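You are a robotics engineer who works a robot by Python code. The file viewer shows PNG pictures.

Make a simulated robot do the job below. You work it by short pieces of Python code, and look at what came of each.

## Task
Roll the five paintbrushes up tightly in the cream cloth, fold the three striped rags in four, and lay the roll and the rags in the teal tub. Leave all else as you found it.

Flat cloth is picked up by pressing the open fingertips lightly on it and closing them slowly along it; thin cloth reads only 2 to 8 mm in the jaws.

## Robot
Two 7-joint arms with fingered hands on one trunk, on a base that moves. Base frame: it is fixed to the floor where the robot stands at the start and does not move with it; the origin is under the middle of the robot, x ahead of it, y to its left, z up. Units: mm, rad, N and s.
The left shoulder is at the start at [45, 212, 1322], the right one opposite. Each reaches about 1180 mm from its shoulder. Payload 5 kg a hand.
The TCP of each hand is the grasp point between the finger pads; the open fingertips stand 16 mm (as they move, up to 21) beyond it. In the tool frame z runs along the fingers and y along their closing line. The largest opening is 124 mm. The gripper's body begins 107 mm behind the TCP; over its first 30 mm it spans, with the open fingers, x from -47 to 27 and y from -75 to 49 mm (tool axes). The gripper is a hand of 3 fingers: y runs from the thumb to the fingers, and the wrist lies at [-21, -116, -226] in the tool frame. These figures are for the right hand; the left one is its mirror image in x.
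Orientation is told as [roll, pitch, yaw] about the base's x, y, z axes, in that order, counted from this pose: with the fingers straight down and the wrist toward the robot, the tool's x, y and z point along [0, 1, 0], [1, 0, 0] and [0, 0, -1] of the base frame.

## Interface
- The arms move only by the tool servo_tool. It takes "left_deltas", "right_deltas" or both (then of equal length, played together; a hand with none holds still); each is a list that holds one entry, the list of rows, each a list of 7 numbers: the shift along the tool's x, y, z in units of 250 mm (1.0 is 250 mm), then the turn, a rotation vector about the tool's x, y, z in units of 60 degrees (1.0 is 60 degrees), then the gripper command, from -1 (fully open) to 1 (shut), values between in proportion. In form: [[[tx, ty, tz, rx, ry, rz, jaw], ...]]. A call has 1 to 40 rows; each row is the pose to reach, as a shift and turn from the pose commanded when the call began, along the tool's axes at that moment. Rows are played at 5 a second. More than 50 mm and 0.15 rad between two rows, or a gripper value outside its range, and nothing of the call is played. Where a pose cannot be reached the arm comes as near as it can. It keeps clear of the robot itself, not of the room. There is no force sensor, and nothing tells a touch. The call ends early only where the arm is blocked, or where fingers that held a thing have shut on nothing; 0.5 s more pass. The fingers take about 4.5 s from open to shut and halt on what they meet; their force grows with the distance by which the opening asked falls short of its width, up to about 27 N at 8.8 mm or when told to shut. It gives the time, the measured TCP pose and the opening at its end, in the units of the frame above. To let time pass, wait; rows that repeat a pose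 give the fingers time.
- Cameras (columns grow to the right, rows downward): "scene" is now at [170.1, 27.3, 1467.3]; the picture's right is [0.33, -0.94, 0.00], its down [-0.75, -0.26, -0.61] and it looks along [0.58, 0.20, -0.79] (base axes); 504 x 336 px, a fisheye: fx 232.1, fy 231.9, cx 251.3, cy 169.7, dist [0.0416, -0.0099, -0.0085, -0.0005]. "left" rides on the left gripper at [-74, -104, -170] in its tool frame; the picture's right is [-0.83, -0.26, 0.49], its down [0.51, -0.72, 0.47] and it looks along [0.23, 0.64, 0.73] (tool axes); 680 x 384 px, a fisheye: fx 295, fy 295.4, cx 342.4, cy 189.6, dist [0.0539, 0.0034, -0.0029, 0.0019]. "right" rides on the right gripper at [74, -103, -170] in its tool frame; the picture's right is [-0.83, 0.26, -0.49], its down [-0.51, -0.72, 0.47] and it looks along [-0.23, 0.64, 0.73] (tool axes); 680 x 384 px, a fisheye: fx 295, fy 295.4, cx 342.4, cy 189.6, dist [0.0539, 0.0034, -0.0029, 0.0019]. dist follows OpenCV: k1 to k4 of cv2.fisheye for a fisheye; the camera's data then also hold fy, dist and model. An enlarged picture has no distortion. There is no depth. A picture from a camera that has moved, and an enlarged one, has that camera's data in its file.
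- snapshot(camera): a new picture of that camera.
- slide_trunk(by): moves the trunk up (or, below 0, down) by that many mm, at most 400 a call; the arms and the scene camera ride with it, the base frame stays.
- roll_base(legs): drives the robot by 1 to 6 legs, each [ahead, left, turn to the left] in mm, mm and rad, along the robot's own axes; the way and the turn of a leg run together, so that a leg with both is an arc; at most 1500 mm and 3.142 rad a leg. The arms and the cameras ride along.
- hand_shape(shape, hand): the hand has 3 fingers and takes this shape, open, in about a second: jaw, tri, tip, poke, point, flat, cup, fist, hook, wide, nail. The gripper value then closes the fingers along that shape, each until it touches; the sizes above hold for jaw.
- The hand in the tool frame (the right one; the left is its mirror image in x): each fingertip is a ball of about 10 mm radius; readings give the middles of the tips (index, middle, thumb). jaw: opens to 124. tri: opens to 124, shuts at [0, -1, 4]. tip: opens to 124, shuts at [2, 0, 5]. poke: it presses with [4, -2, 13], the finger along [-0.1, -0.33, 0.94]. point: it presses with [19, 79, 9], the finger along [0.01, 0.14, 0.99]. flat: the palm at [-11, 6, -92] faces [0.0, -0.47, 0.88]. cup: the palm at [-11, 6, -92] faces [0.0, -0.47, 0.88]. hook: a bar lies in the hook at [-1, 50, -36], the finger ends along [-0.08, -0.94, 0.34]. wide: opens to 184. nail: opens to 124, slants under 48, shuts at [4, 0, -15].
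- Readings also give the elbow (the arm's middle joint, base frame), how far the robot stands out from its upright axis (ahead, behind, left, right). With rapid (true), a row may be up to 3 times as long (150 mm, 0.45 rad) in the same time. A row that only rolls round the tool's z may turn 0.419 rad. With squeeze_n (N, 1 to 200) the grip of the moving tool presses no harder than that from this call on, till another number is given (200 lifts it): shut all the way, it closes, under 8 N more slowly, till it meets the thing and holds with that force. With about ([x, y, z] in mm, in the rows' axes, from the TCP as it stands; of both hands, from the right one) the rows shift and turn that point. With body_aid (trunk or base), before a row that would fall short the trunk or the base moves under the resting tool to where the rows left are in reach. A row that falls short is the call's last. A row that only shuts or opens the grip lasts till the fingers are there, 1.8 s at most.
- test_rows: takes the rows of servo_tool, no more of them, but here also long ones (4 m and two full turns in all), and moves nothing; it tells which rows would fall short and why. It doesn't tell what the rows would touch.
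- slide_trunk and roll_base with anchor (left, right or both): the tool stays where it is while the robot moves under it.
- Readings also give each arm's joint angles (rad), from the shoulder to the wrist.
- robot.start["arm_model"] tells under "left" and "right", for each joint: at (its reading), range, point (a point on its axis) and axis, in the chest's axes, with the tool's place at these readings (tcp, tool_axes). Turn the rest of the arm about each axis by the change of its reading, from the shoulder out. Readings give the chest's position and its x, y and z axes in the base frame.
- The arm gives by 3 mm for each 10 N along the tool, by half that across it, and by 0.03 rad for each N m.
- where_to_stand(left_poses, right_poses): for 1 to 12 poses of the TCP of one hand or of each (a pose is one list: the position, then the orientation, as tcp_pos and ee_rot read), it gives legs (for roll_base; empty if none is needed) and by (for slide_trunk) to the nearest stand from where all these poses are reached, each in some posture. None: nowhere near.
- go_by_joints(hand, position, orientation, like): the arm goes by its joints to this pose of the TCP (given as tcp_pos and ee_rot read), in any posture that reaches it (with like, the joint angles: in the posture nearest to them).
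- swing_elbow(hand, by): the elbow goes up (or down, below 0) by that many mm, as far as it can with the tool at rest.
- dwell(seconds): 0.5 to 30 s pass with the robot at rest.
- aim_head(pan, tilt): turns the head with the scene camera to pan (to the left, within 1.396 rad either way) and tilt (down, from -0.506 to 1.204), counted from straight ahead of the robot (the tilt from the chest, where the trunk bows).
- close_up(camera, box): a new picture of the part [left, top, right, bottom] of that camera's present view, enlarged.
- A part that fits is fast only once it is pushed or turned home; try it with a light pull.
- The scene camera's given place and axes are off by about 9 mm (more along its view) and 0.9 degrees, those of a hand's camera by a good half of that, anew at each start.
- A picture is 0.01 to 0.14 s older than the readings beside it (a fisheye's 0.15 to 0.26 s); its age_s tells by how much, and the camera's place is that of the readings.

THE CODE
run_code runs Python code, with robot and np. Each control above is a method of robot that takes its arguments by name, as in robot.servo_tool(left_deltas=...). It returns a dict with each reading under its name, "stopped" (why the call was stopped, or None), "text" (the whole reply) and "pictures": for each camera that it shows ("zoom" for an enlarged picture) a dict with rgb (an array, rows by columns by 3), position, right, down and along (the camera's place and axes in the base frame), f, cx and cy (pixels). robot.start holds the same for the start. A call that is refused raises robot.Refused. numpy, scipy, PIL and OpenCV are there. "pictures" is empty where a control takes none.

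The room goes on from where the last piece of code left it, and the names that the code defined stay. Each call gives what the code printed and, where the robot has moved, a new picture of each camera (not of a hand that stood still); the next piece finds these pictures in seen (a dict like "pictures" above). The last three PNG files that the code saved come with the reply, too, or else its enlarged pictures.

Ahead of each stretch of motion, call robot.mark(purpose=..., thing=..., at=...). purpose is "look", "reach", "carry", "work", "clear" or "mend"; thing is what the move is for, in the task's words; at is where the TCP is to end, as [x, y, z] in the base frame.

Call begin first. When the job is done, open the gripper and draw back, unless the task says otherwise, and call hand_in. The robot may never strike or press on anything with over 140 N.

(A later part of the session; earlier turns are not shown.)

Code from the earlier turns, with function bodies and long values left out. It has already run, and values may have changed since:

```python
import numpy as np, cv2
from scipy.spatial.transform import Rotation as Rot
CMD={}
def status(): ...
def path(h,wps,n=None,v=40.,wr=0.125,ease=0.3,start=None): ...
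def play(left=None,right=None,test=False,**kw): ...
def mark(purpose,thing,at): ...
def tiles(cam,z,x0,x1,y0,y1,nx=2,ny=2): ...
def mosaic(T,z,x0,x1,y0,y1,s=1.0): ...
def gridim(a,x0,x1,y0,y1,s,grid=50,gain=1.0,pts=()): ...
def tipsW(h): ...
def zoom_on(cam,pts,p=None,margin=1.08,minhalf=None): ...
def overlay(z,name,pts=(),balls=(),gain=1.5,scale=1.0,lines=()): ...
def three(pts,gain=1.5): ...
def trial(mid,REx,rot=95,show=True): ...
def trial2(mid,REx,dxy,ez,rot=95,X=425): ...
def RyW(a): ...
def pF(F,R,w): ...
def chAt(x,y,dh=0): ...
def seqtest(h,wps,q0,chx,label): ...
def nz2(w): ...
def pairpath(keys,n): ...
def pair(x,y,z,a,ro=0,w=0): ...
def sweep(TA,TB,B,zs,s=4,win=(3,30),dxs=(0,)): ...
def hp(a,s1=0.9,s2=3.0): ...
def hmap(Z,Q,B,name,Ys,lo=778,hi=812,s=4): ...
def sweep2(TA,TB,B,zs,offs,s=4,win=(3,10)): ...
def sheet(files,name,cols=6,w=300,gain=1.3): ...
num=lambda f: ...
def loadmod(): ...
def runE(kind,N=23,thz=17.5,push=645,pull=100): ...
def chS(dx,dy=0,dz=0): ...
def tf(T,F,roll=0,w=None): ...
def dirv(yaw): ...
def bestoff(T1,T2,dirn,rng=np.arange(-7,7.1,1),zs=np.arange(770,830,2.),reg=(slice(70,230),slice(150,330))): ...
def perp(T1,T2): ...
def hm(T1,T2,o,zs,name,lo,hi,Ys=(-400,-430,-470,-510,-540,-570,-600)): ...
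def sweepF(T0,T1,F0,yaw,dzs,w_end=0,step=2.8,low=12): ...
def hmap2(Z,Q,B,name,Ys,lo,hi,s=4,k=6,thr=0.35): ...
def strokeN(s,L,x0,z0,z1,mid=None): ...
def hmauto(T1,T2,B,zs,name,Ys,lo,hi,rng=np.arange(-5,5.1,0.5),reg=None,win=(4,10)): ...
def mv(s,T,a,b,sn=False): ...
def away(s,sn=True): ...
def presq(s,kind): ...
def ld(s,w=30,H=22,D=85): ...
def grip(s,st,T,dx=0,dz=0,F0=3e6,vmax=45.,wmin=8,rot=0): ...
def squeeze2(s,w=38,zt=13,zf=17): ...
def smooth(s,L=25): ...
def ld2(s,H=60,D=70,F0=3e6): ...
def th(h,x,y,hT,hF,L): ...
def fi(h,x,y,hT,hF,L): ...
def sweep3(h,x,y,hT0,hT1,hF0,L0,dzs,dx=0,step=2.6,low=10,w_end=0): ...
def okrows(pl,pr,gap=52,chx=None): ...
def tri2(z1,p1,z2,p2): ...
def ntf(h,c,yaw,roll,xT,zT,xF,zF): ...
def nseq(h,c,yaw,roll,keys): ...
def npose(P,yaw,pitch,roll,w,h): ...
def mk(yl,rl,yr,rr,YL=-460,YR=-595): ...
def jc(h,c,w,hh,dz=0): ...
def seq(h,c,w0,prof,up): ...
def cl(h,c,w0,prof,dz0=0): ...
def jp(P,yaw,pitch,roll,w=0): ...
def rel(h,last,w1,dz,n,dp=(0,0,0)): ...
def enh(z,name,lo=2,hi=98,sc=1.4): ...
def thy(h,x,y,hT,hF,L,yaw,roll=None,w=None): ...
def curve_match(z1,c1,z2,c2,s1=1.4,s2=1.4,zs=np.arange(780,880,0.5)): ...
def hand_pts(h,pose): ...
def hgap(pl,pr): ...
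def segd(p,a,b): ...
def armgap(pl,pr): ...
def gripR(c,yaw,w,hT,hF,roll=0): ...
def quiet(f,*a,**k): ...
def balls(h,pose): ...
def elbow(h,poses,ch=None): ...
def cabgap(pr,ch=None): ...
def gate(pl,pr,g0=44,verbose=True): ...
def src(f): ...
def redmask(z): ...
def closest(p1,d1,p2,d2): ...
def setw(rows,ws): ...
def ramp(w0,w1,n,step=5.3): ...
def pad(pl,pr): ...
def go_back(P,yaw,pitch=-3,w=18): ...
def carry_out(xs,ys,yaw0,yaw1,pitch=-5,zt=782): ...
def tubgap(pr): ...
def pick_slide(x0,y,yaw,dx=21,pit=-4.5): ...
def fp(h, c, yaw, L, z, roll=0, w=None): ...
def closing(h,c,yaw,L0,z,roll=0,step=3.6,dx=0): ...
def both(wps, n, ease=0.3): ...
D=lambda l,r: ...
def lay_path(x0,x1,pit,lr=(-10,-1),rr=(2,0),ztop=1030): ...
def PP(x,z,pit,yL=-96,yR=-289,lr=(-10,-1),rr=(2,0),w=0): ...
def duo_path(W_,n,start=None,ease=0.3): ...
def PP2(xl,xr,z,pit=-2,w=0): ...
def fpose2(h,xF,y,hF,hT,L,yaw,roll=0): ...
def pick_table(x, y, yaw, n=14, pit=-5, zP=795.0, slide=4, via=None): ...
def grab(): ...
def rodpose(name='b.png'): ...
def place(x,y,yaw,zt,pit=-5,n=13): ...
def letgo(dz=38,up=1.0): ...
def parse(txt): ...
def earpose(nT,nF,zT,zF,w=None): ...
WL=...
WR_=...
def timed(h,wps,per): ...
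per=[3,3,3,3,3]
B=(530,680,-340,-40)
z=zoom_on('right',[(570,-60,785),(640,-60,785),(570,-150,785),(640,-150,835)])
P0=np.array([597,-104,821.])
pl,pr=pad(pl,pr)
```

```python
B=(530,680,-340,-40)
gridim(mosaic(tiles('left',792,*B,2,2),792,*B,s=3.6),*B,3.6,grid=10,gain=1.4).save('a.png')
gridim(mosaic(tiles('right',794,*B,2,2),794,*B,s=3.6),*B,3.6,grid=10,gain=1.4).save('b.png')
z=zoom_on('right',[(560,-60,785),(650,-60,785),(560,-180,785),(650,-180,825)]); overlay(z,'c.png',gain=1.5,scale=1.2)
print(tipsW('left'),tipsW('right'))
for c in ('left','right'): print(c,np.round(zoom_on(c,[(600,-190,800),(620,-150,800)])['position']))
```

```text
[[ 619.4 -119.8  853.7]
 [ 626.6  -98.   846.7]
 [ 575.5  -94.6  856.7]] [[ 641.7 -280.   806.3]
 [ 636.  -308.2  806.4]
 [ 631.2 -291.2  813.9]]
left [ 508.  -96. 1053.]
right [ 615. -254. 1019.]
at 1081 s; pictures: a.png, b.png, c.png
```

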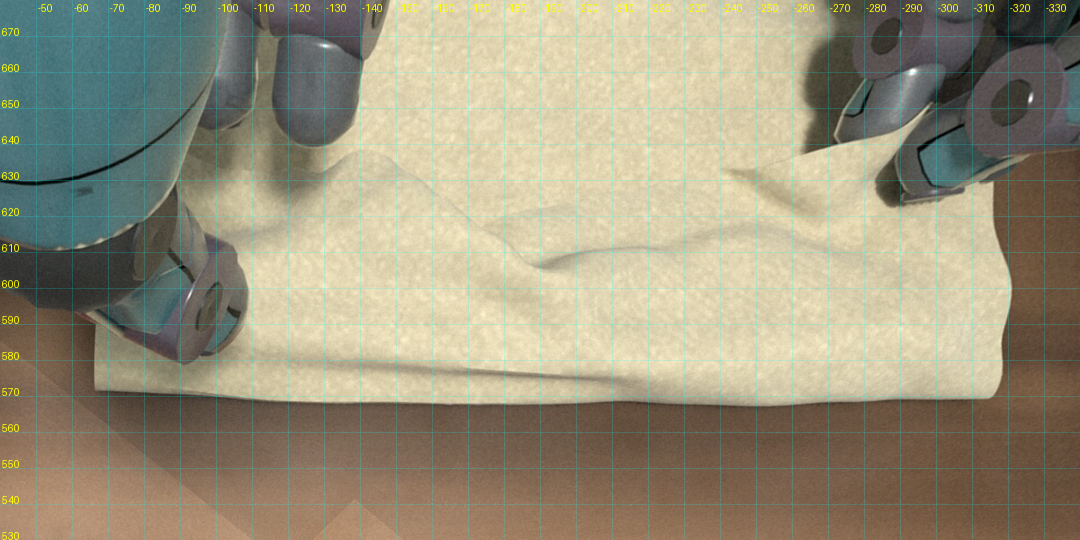

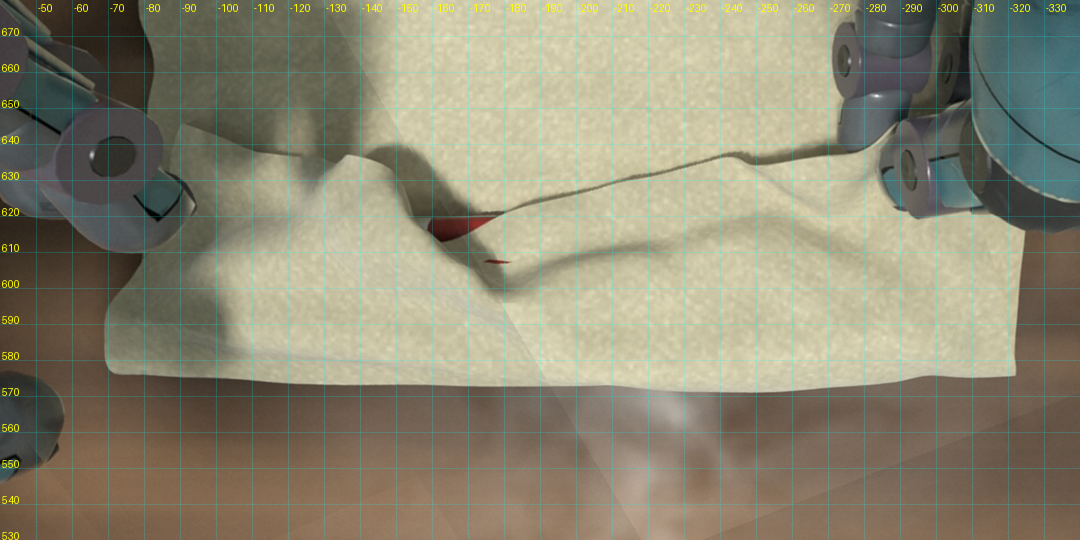

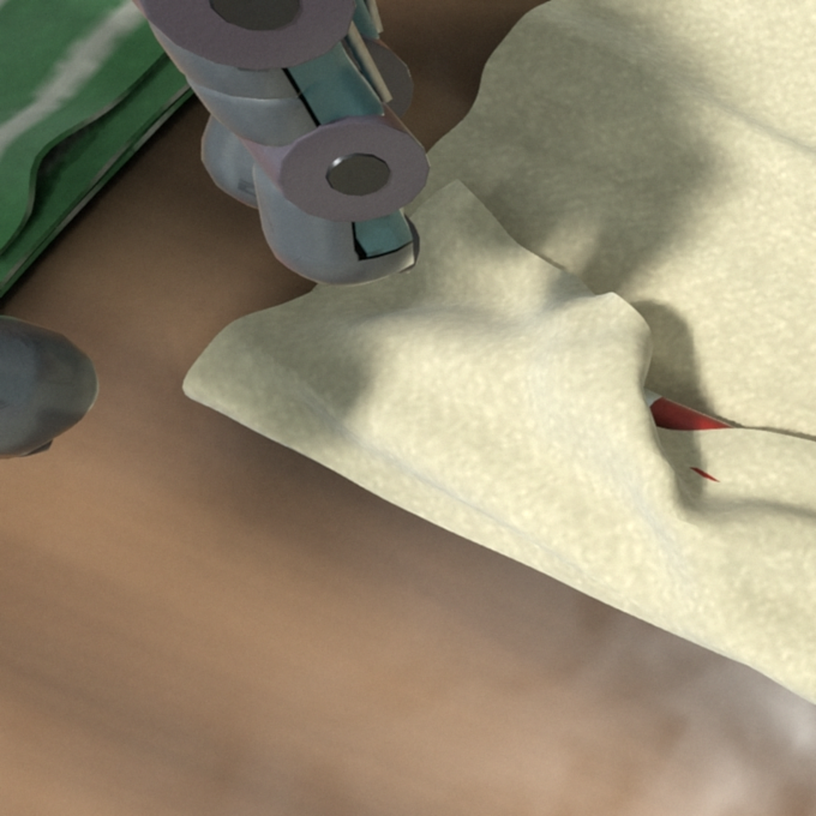

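```python
P0=np.array([632,-293,809.])
pr=[jp(P0+d,3,pt,rl,w) for d,pt,rl,w in (((0,0,-1),25,12,5),((1,0,-1),24,12,10.5),((3,0,2),22,11,16),((6,0,9),19,10,21),((12,0,18),15,8,26))]
pr+=path('right',[fp('right',(672,-289),2,58,842,roll=4),fp('right',(709,-286),2,66,826,roll=1)],n=7,start=pr[-1])
pl=path('left',[fp('left',(660,-100),-15,58,850,roll=-7),fp('left',(705,-96),-11,66,823,roll=-1)],n=12)
if gate(pl,pr):
    mark('reach','cream cloth',tuple(pr[-1][0]))
    play(pl,pr); status()
    B=(540,780,-340,-40)
    gridim(mosaic(tiles('left',782,*B,2,2),782,*B,s=3.4),*B,3.4,grid=10,gain=1.4).save('a.png')
    gridim(mosaic(tiles('right',784,*B,2,2),784,*B,s=3.4),*B,3.4,grid=10,gain=1.4).save('b.png')
    z=zoom_on('scene',[(560,-60,785),(760,-60,785),(560,-330,785),(760,-330,825)]); overlay(z,'c.png',gain=1.25,scale=1.8)
```

```text
left err 0.2 margin [1.49, 0.93, 0.82, 0.57, 2.25, 0.87, 1.47] elbowY 364.0 wristY -48.0 max dw 1.7
right err 0.2 margin [1.89, 1.02, 1.88, 0.73, 1.94, 0.57, 2.51] elbowY -510.0 wristY -362.0 max dw 5.5
camgap 75 | hgap 75 arm 179 cab 247 -> True
left W [704.3 -95.5 830.2] ypr [-11.   -0.8  -1.1] w 45.4 | cmd-meas [ 0.7 -0.4 -2.2] [ 0.1 -0.1  0. ] elbow [ 509.  364. 1194.] q [1.48, 0.53, -1.75, 1.72, 0.52, -1.13, 1.52]
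right W [ 708.5 -285.7  830.8] ypr [ 2.1 -1.   1.1] w 42.8 | cmd-meas [ 0.4 -0.4  0.2] [-0.1  0.1 -0.1] elbow [ 183. -485. 1013.] q [0.79, 0.62, -0.69, 1.68, 0.54, -1.11, 0.47]
t 1083.9 stopped None trunk [-528.0, 35.0]
at 1084 s; pictures: scene, right, left, a.png, b.png, c.png
```

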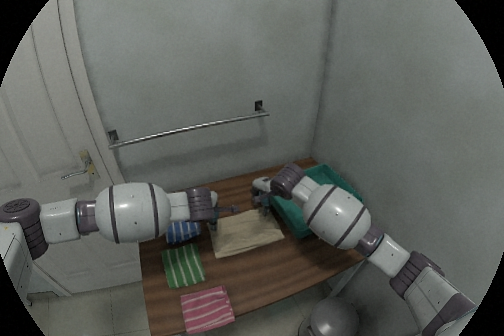

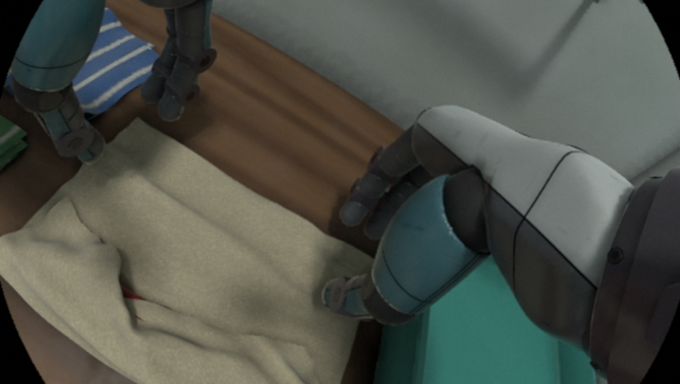

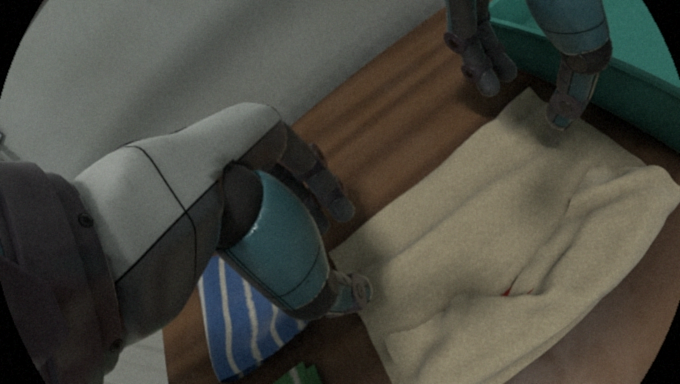

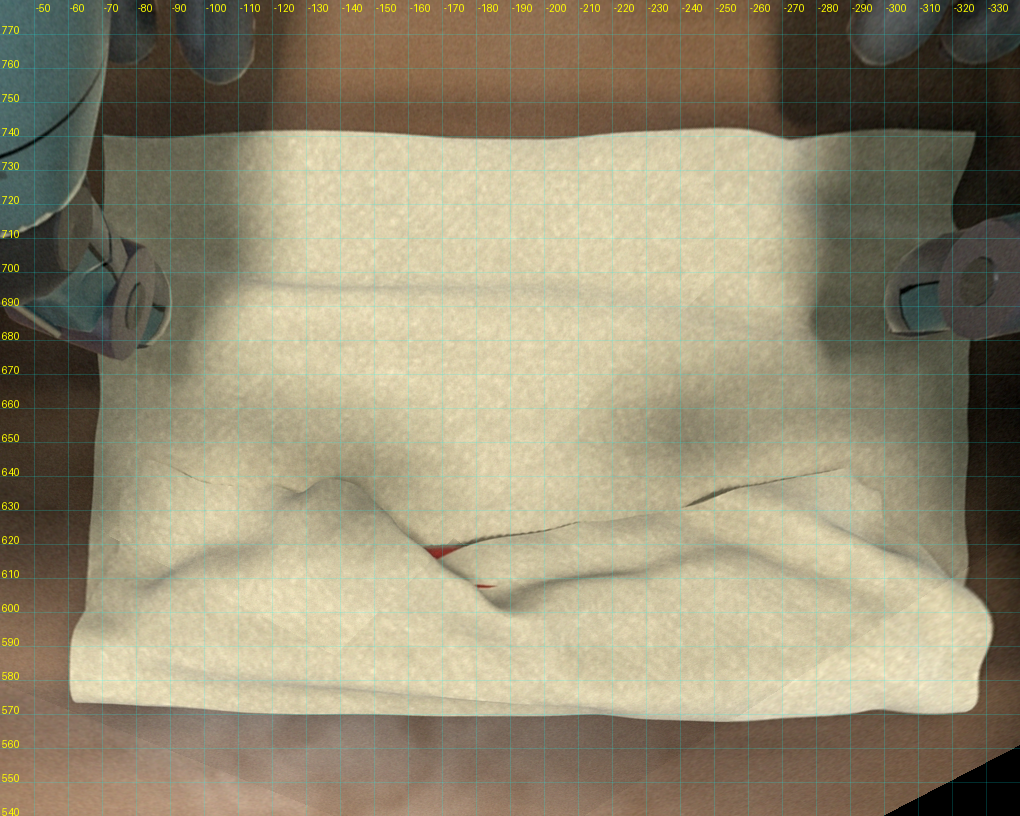

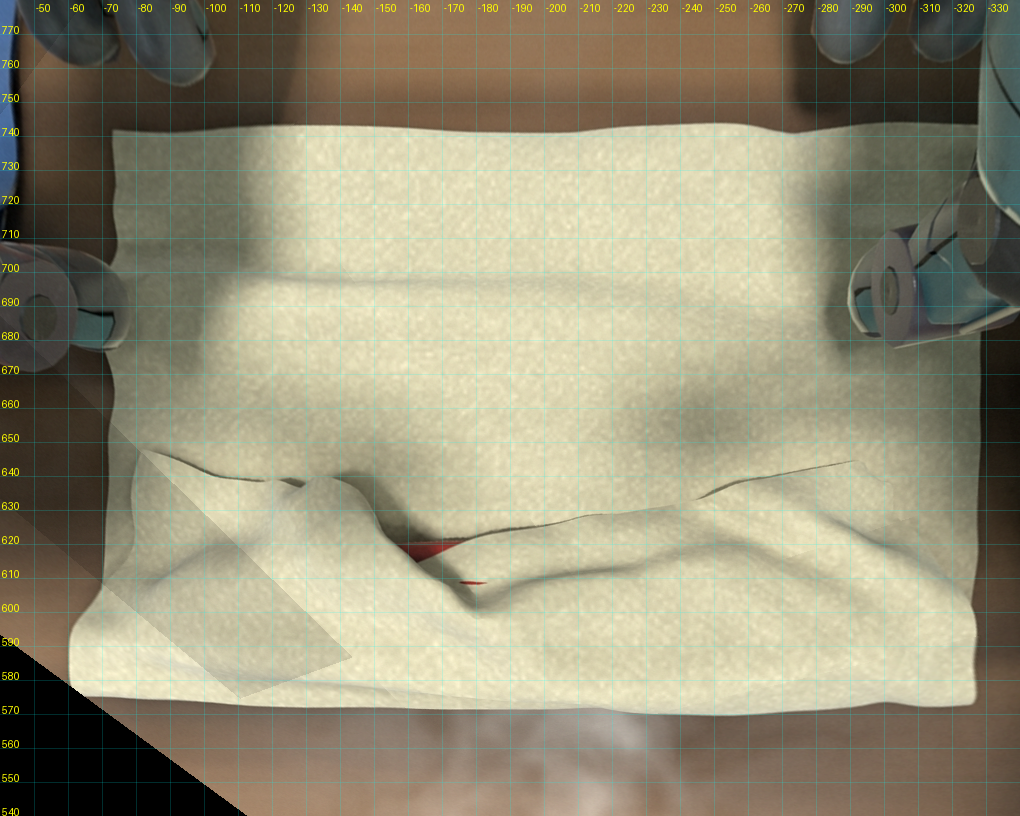

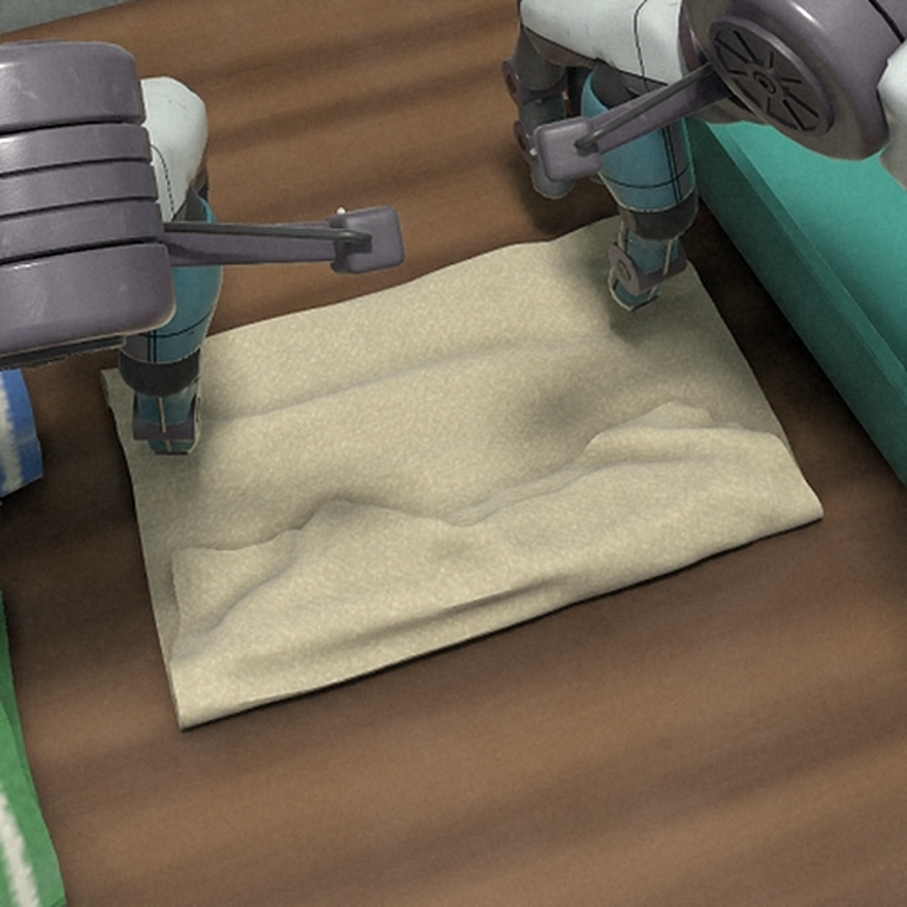

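```python
cL=(702,-102); cR=(704,-288)
pl=[fp('left',(703.5,-99),-11,65,816,roll=-1)]+[fp('left',cL,-11,64,z,roll=-1) for z in (805,796,791,789.2)]+closing('left',cL,-11,64,789.2,roll=-1,dx=-22)
pr=[fp('right',(706.5,-287),2,65,819,roll=0.5)]+[fp('right',cR,2,64,z) for z in (808,799,794,792.2)]+closing('right',cR,2,64,792.2,dx=-22)
if gate(pl,pr):
    mark('reach','cream cloth',tuple(pr[-1][0]))
    play(pl,pr); status(); print(tipsW('left')); print(tipsW('right'))
    z=zoom_on('right',[(640,-70,780),(640,-180,780),(740,-70,780),(740,-180,815)]); overlay(z,'a.png',gain=1.5,scale=1.2)
    z=zoom_on('left',[(640,-220,780),(640,-330,780),(740,-220,780),(740,-330,815)]); overlay(z,'b.png',gain=1.5,scale=1.2)
    z=zoom_on('scene',[(560,-60,785),(760,-60,785),(560,-330,785),(760,-330,825)]); overlay(z,'c.png',gain=1.25,scale=1.8)
```

```text
left err 0.1 margin [1.49, 0.9, 0.79, 0.78, 2.36, 0.87, 1.42] elbowY 352.0 wristY -54.0 max dw 3.4
right err 0.1 margin [1.87, 1.01, 1.86, 0.8, 2.34, 0.9, 2.51] elbowY -490.0 wristY -314.0 max dw 3.4
camgap 68 | hgap 67 arm 172 cab 238 -> True
left W [680.  -96.6 795.1] ypr [-11.   -1.8  -0.8] w 5.8 | cmd-meas [ 0.3 -1.1 -1.6] [-0.2  0.2 -0. ] elbow [ 501.  363. 1168.] q [1.42, 0.52, -1.77, 1.74, 0.42, -1.15, 1.58]
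right W [ 681.9 -288.   798.4] ypr [ 2.1 -1.7 -0.1] w 3.3 | cmd-meas [ 0.  -0.8 -1.9] [ 0.1  0.1 -0.1] elbow [ 154. -489. 1001.] q [0.72, 0.64, -0.69, 1.71, 0.47, -1.06, 0.49]
t 1088.4 stopped None trunk [-528.0, 35.0]
[[ 691.4 -106.6  791.9]
 [ 691.   -82.4  792. ]
 [ 676.7  -97.1  794.8]]
[[ 693.9 -279.5  794. ]
 [ 690.2 -303.4  795.5]
 [ 676.  -289.   797.9]]
at 1090 s; pictures: scene, right, left, a.png, b.png, c.png
```

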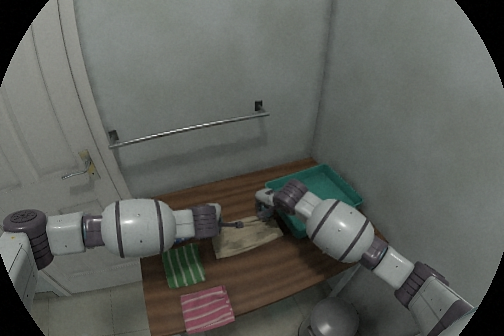

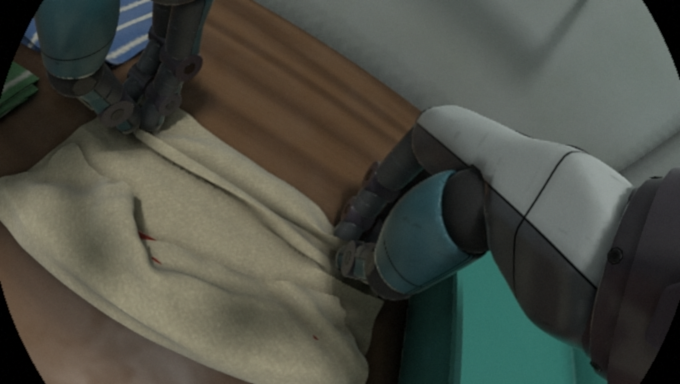

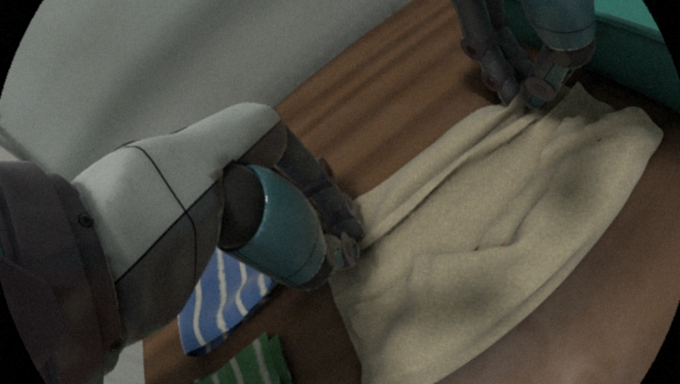

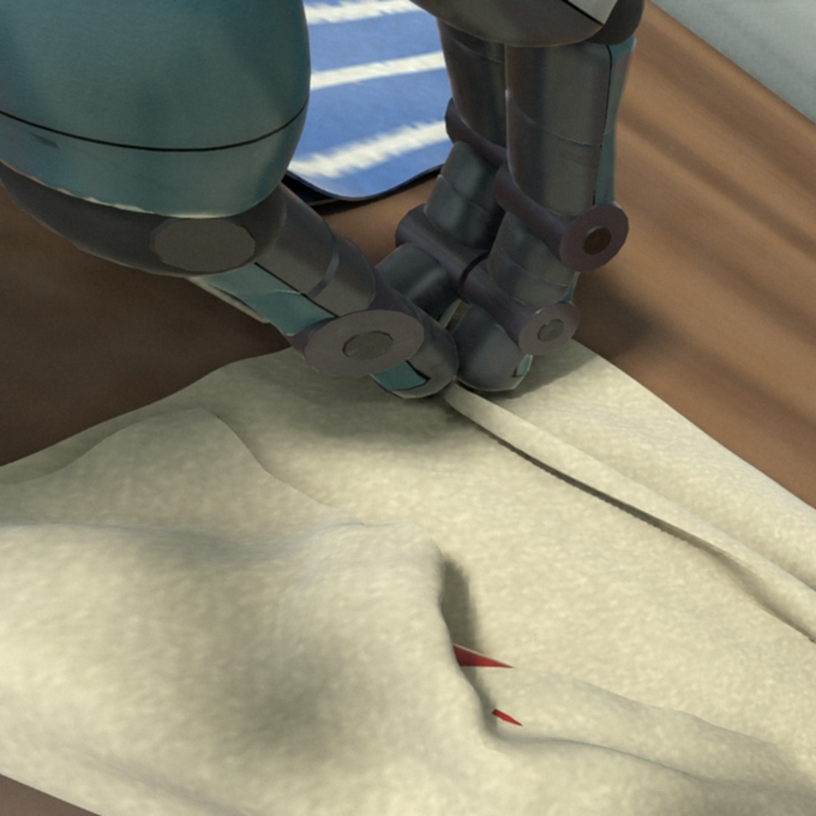

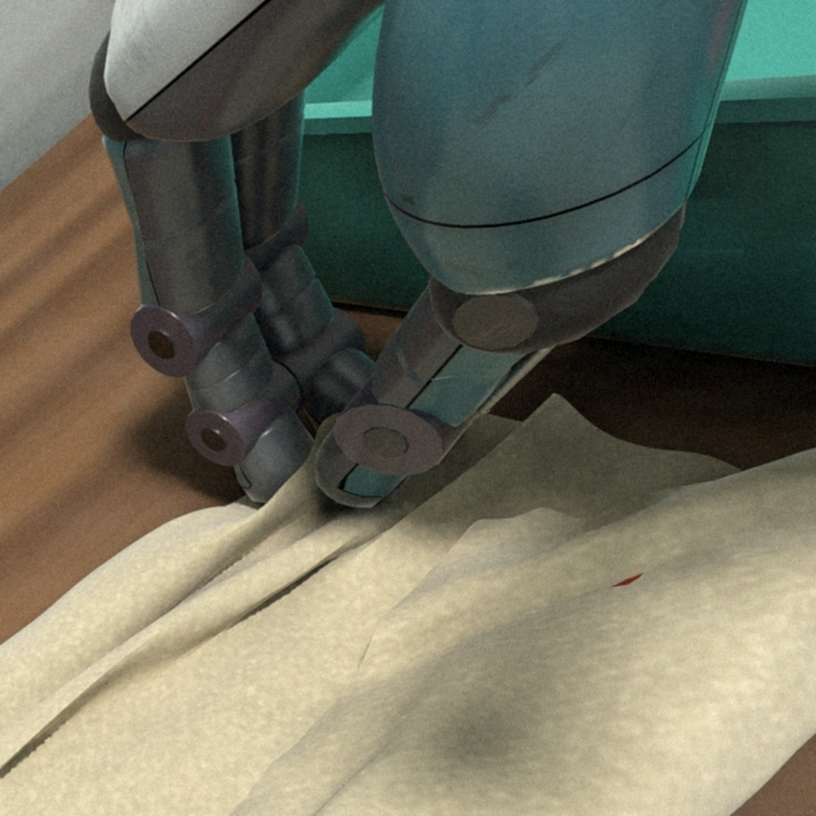

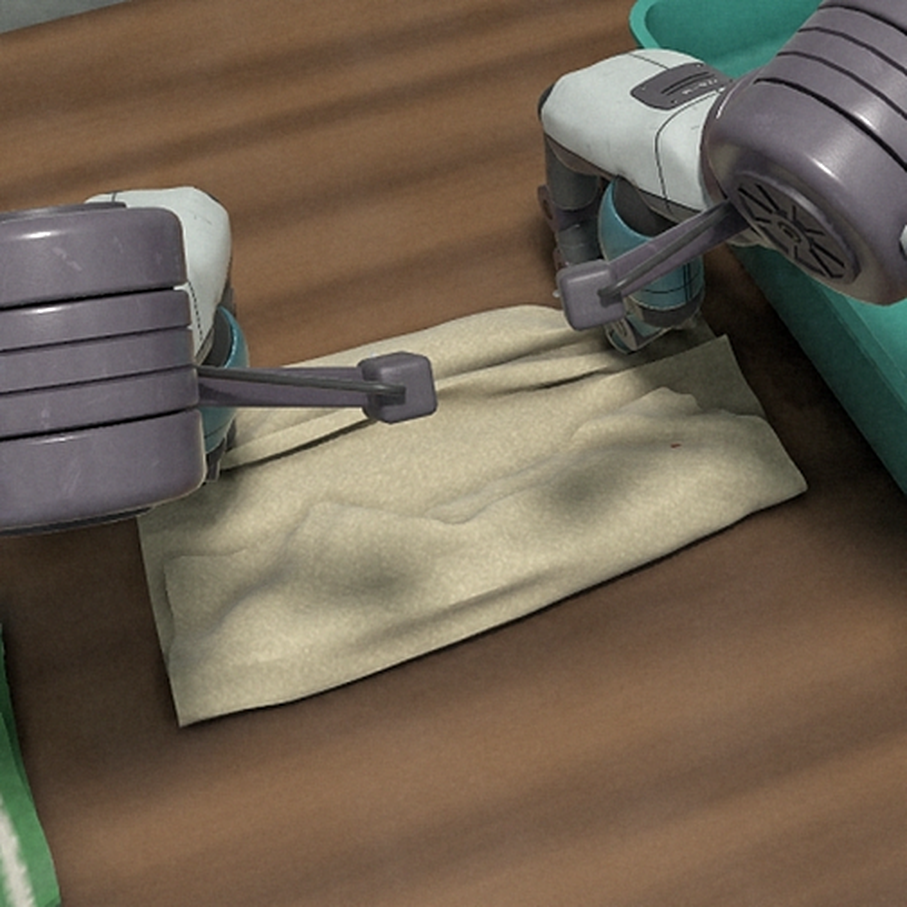

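```python
B=(540,780,-340,-40)
gridim(mosaic(tiles('left',784,*B,2,2),784,*B,s=3.4),*B,3.4,grid=10,gain=1.4).save('a.png')
gridim(mosaic(tiles('right',786,*B,2,2),786,*B,s=3.4),*B,3.4,grid=10,gain=1.4).save('b.png')
z=zoom_on('right',[(650,-250,780),(650,-330,780),(720,-250,780),(720,-330,815)]); overlay(z,'c.png',gain=1.7,scale=1.2)
```

```text
at 1090 s; pictures: a.png, b.png, c.png
```

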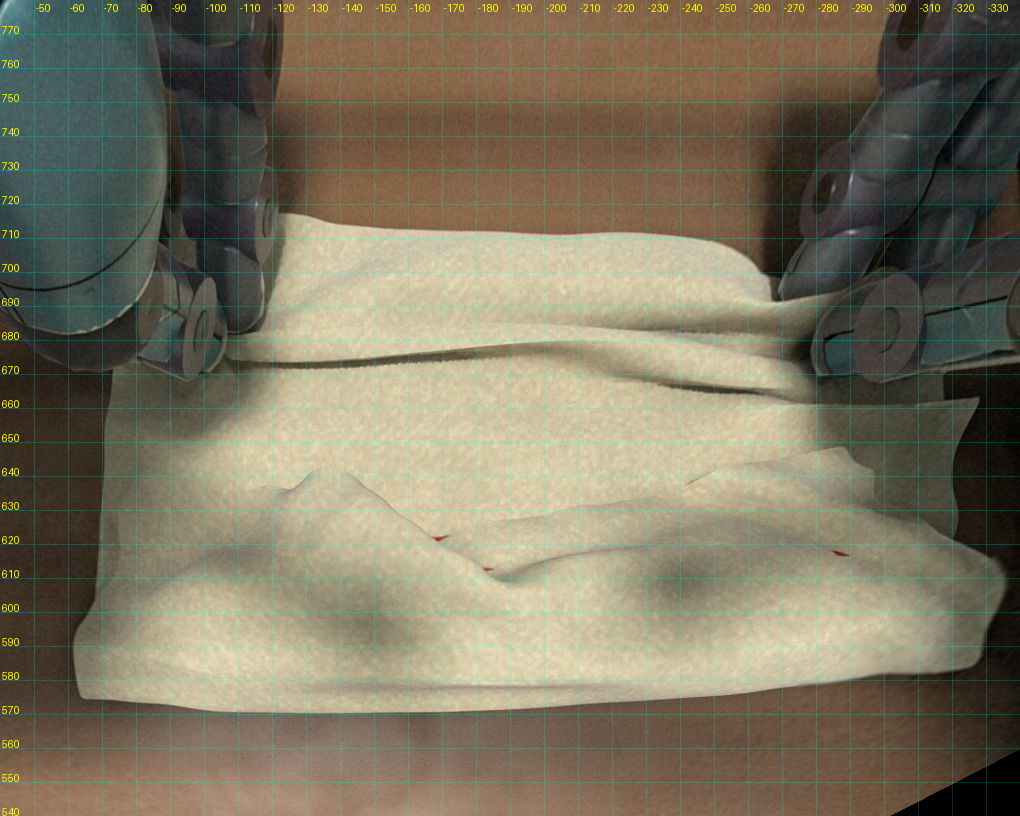

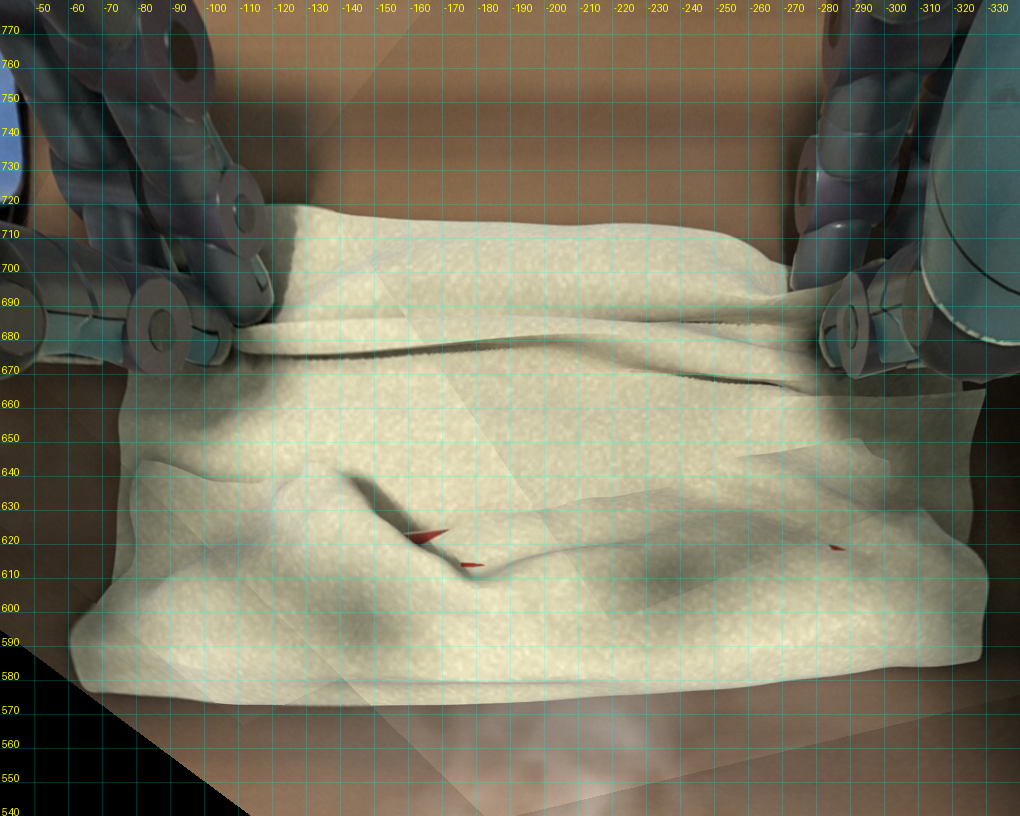

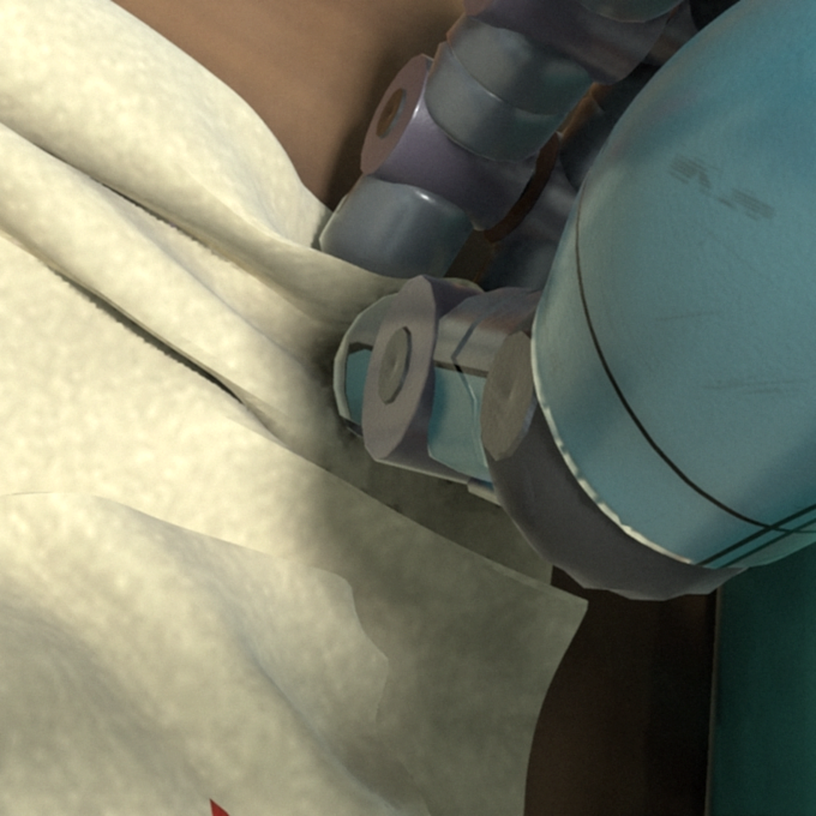

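```python
pl=timed('left',[jp((677,-97.5,802),-11,-3,-1),jp((668,-98,819),-11,-5,-1),jp((654,-98,833),-11,-8,-1)],[3,3,3])
pr=timed('right',[jp((682,-288.8,806),2,-3,0),jp((679,-288.8,826),2,-5,0),jp((668,-288.8,845),2,-8,0)],[3,3,3])
if gate(pl,pr):
    mark('work','cream cloth',tuple(pr[-1][0]))
    play(pl,pr); status()
    z=zoom_on('right',[(570,-60,780),(570,-200,780),(700,-60,780),(700,-200,845)]); overlay(z,'a.png',gain=1.5,scale=1.2)
    z=zoom_on('left',[(570,-200,780),(570,-330,780),(700,-200,780),(700,-330,855)]); overlay(z,'b.png',gain=1.5,scale=1.2)
    z=zoom_on('scene',[(560,-60,785),(760,-60,785),(560,-330,785),(760,-330,825)]); overlay(z,'c.png',gain=1.25,scale=1.8)
```

```text
left err 0.1 margin [1.53, 0.92, 0.8, 0.62, 2.45, 0.75, 1.34] elbowY 363.0 wristY -49.0 max dw 0.0
right err 0.1 margin [1.82, 1.05, 1.88, 0.65, 2.39, 0.94, 2.45] elbowY -508.0 wristY -315.0 max dw 0.0
camgap 74 | hgap 73 arm 177 cab 220 -> True
left W [653.1 -97.3 839.7] ypr [-11.   -7.8  -0.9] w 1.3 | cmd-meas [ 0.3 -0.6 -2.3] [-0.1 -0.2 -0. ] elbow [ 499.  378. 1178.] q [1.44, 0.56, -1.78, 1.89, 0.3, -1.26, 1.67]
right W [ 667.  -288.8  849.3] ypr [ 1.9 -7.8  0.2] w 3.3 | cmd-meas [0.4 0.  0.1] [-0.2 -0.2  0.1] elbow [ 126. -507. 1007.] q [0.66, 0.7, -0.64, 1.86, 0.42, -1.04, 0.55]
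t 1091.8 stopped None trunk [-528.0, 35.0]
at 1093 s; pictures: scene, right, left, a.png, b.png, c.png
```

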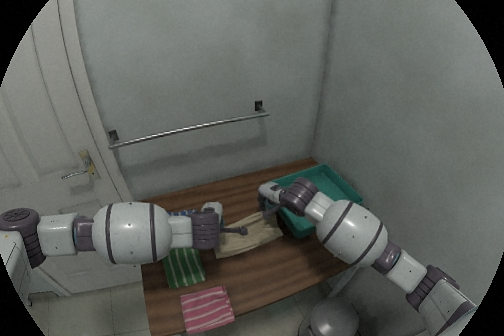

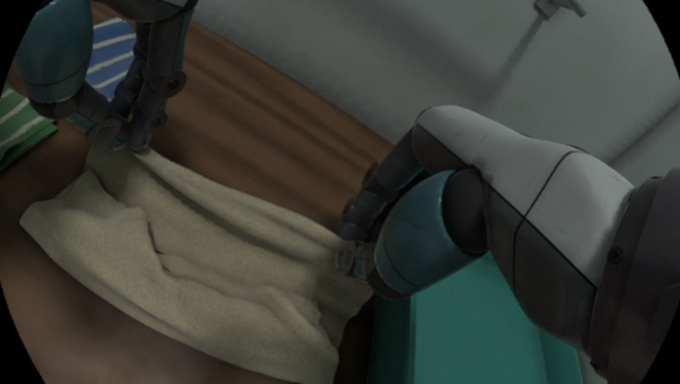

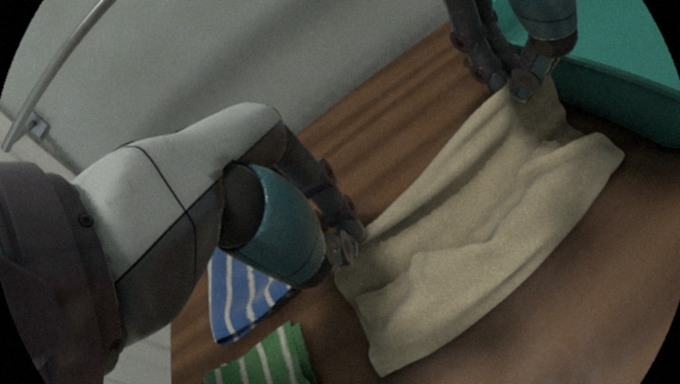

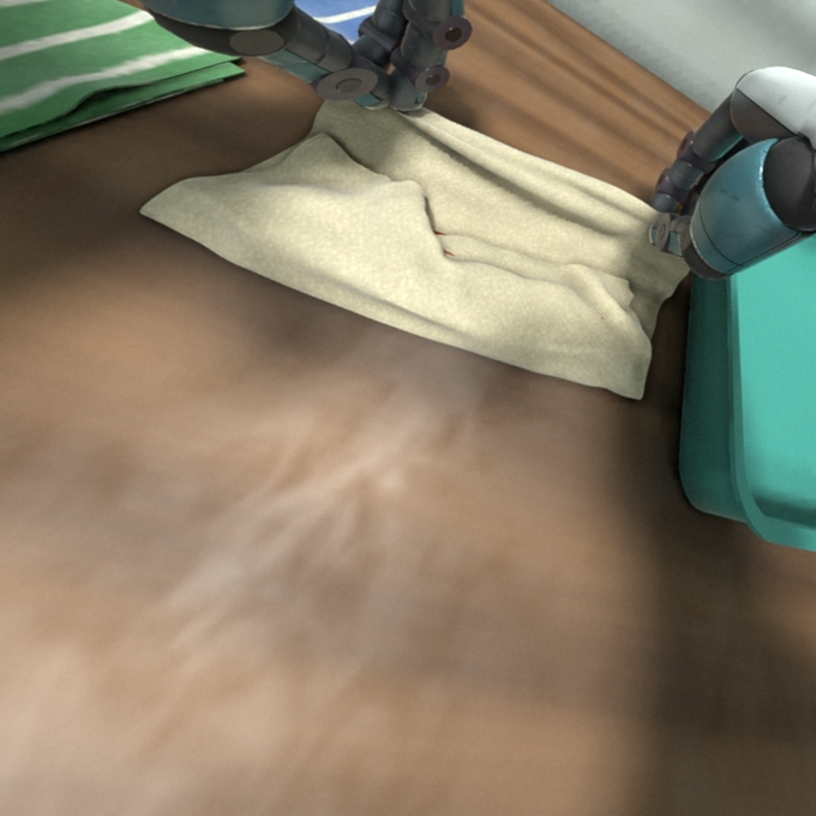

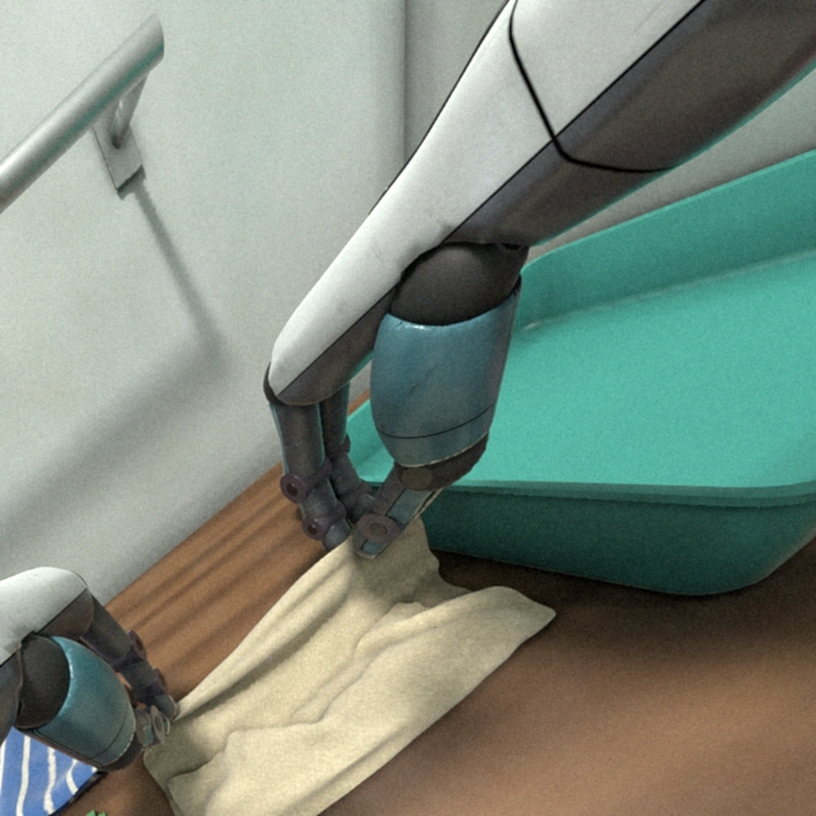

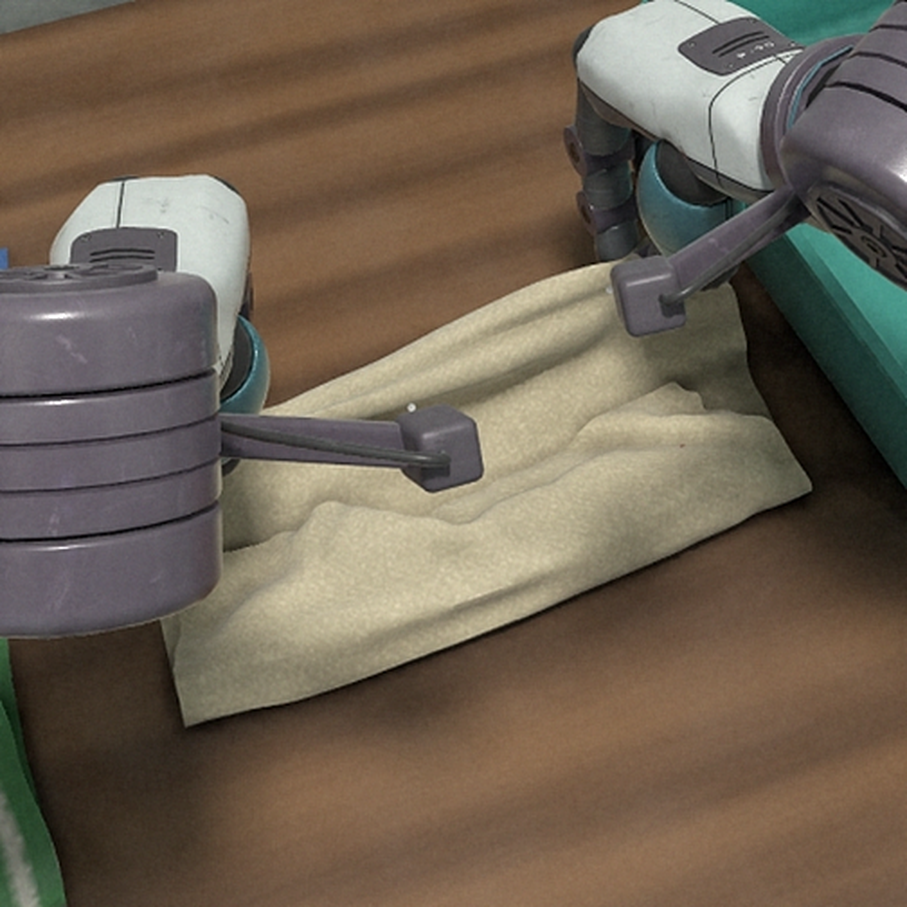

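```python
pl=timed('left',[jp((632,-98,845),-11,-10,-1),jp((608,-98,846),-11,-13,-1),jp((588,-98,838),-11,-16,-1)],[3,3,3])
pr=timed('right',[jp((643,-289,864),2,-10,0),jp((613,-289,867),2,-13,0),jp((587,-289,855),2,-16,0)],[3,3,3])
if gate(pl,pr):
    mark('work','cream cloth',tuple(pr[-1][0]))
    play(pl,pr); status()
    z=zoom_on('right',[(560,-60,780),(560,-200,780),(660,-60,780),(600,-100,855)]); overlay(z,'a.png',gain=1.5,scale=1.2)
    z=zoom_on('left',[(560,-200,780),(560,-330,780),(660,-330,780),(600,-290,875)]); overlay(z,'b.png',gain=1.5,scale=1.2)
    z=zoom_on('scene',[(560,-60,785),(700,-60,785),(560,-330,785),(700,-330,825)]); overlay(z,'c.png',gain=1.25,scale=1.8)
```

```text
left err 0.2 margin [1.53, 0.96, 0.73, 0.47, 2.59, 0.57, 1.21] elbowY 379.0 wristY -45.0 max dw 0.0
right err 0.3 margin [1.57, 1.11, 1.93, 0.42, 2.45, 0.96, 2.32] elbowY -534.0 wristY -316.0 max dw 0.0
camgap 81 | hgap 80 arm 185 cab 165 -> True
left W [586.8 -97.4 843.9] ypr [-11.  -16.2  -1. ] w 1.2 | cmd-meas [ 0.  -0.3 -1.7] [ 0.   0.2 -0. ] elbow [ 485.  381. 1149.] q [1.37, 0.56, -1.83, 2.05, 0.04, -1.44, 1.78]
right W [ 585.9 -288.1  859.5] ypr [  1.8 -15.9   0.3] w 3.1 | cmd-meas [-0.1 -0.9 -0.3] [-0.3 -0.1  0.1] elbow [  30. -535. 1012.] q [0.42, 0.81, -0.55, 2.09, 0.24, -0.93, 0.69]
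t 1096.0 stopped None trunk [-528.0, 35.0]
at 1096 s; pictures: scene, right, left, a.png, b.png, c.png
```

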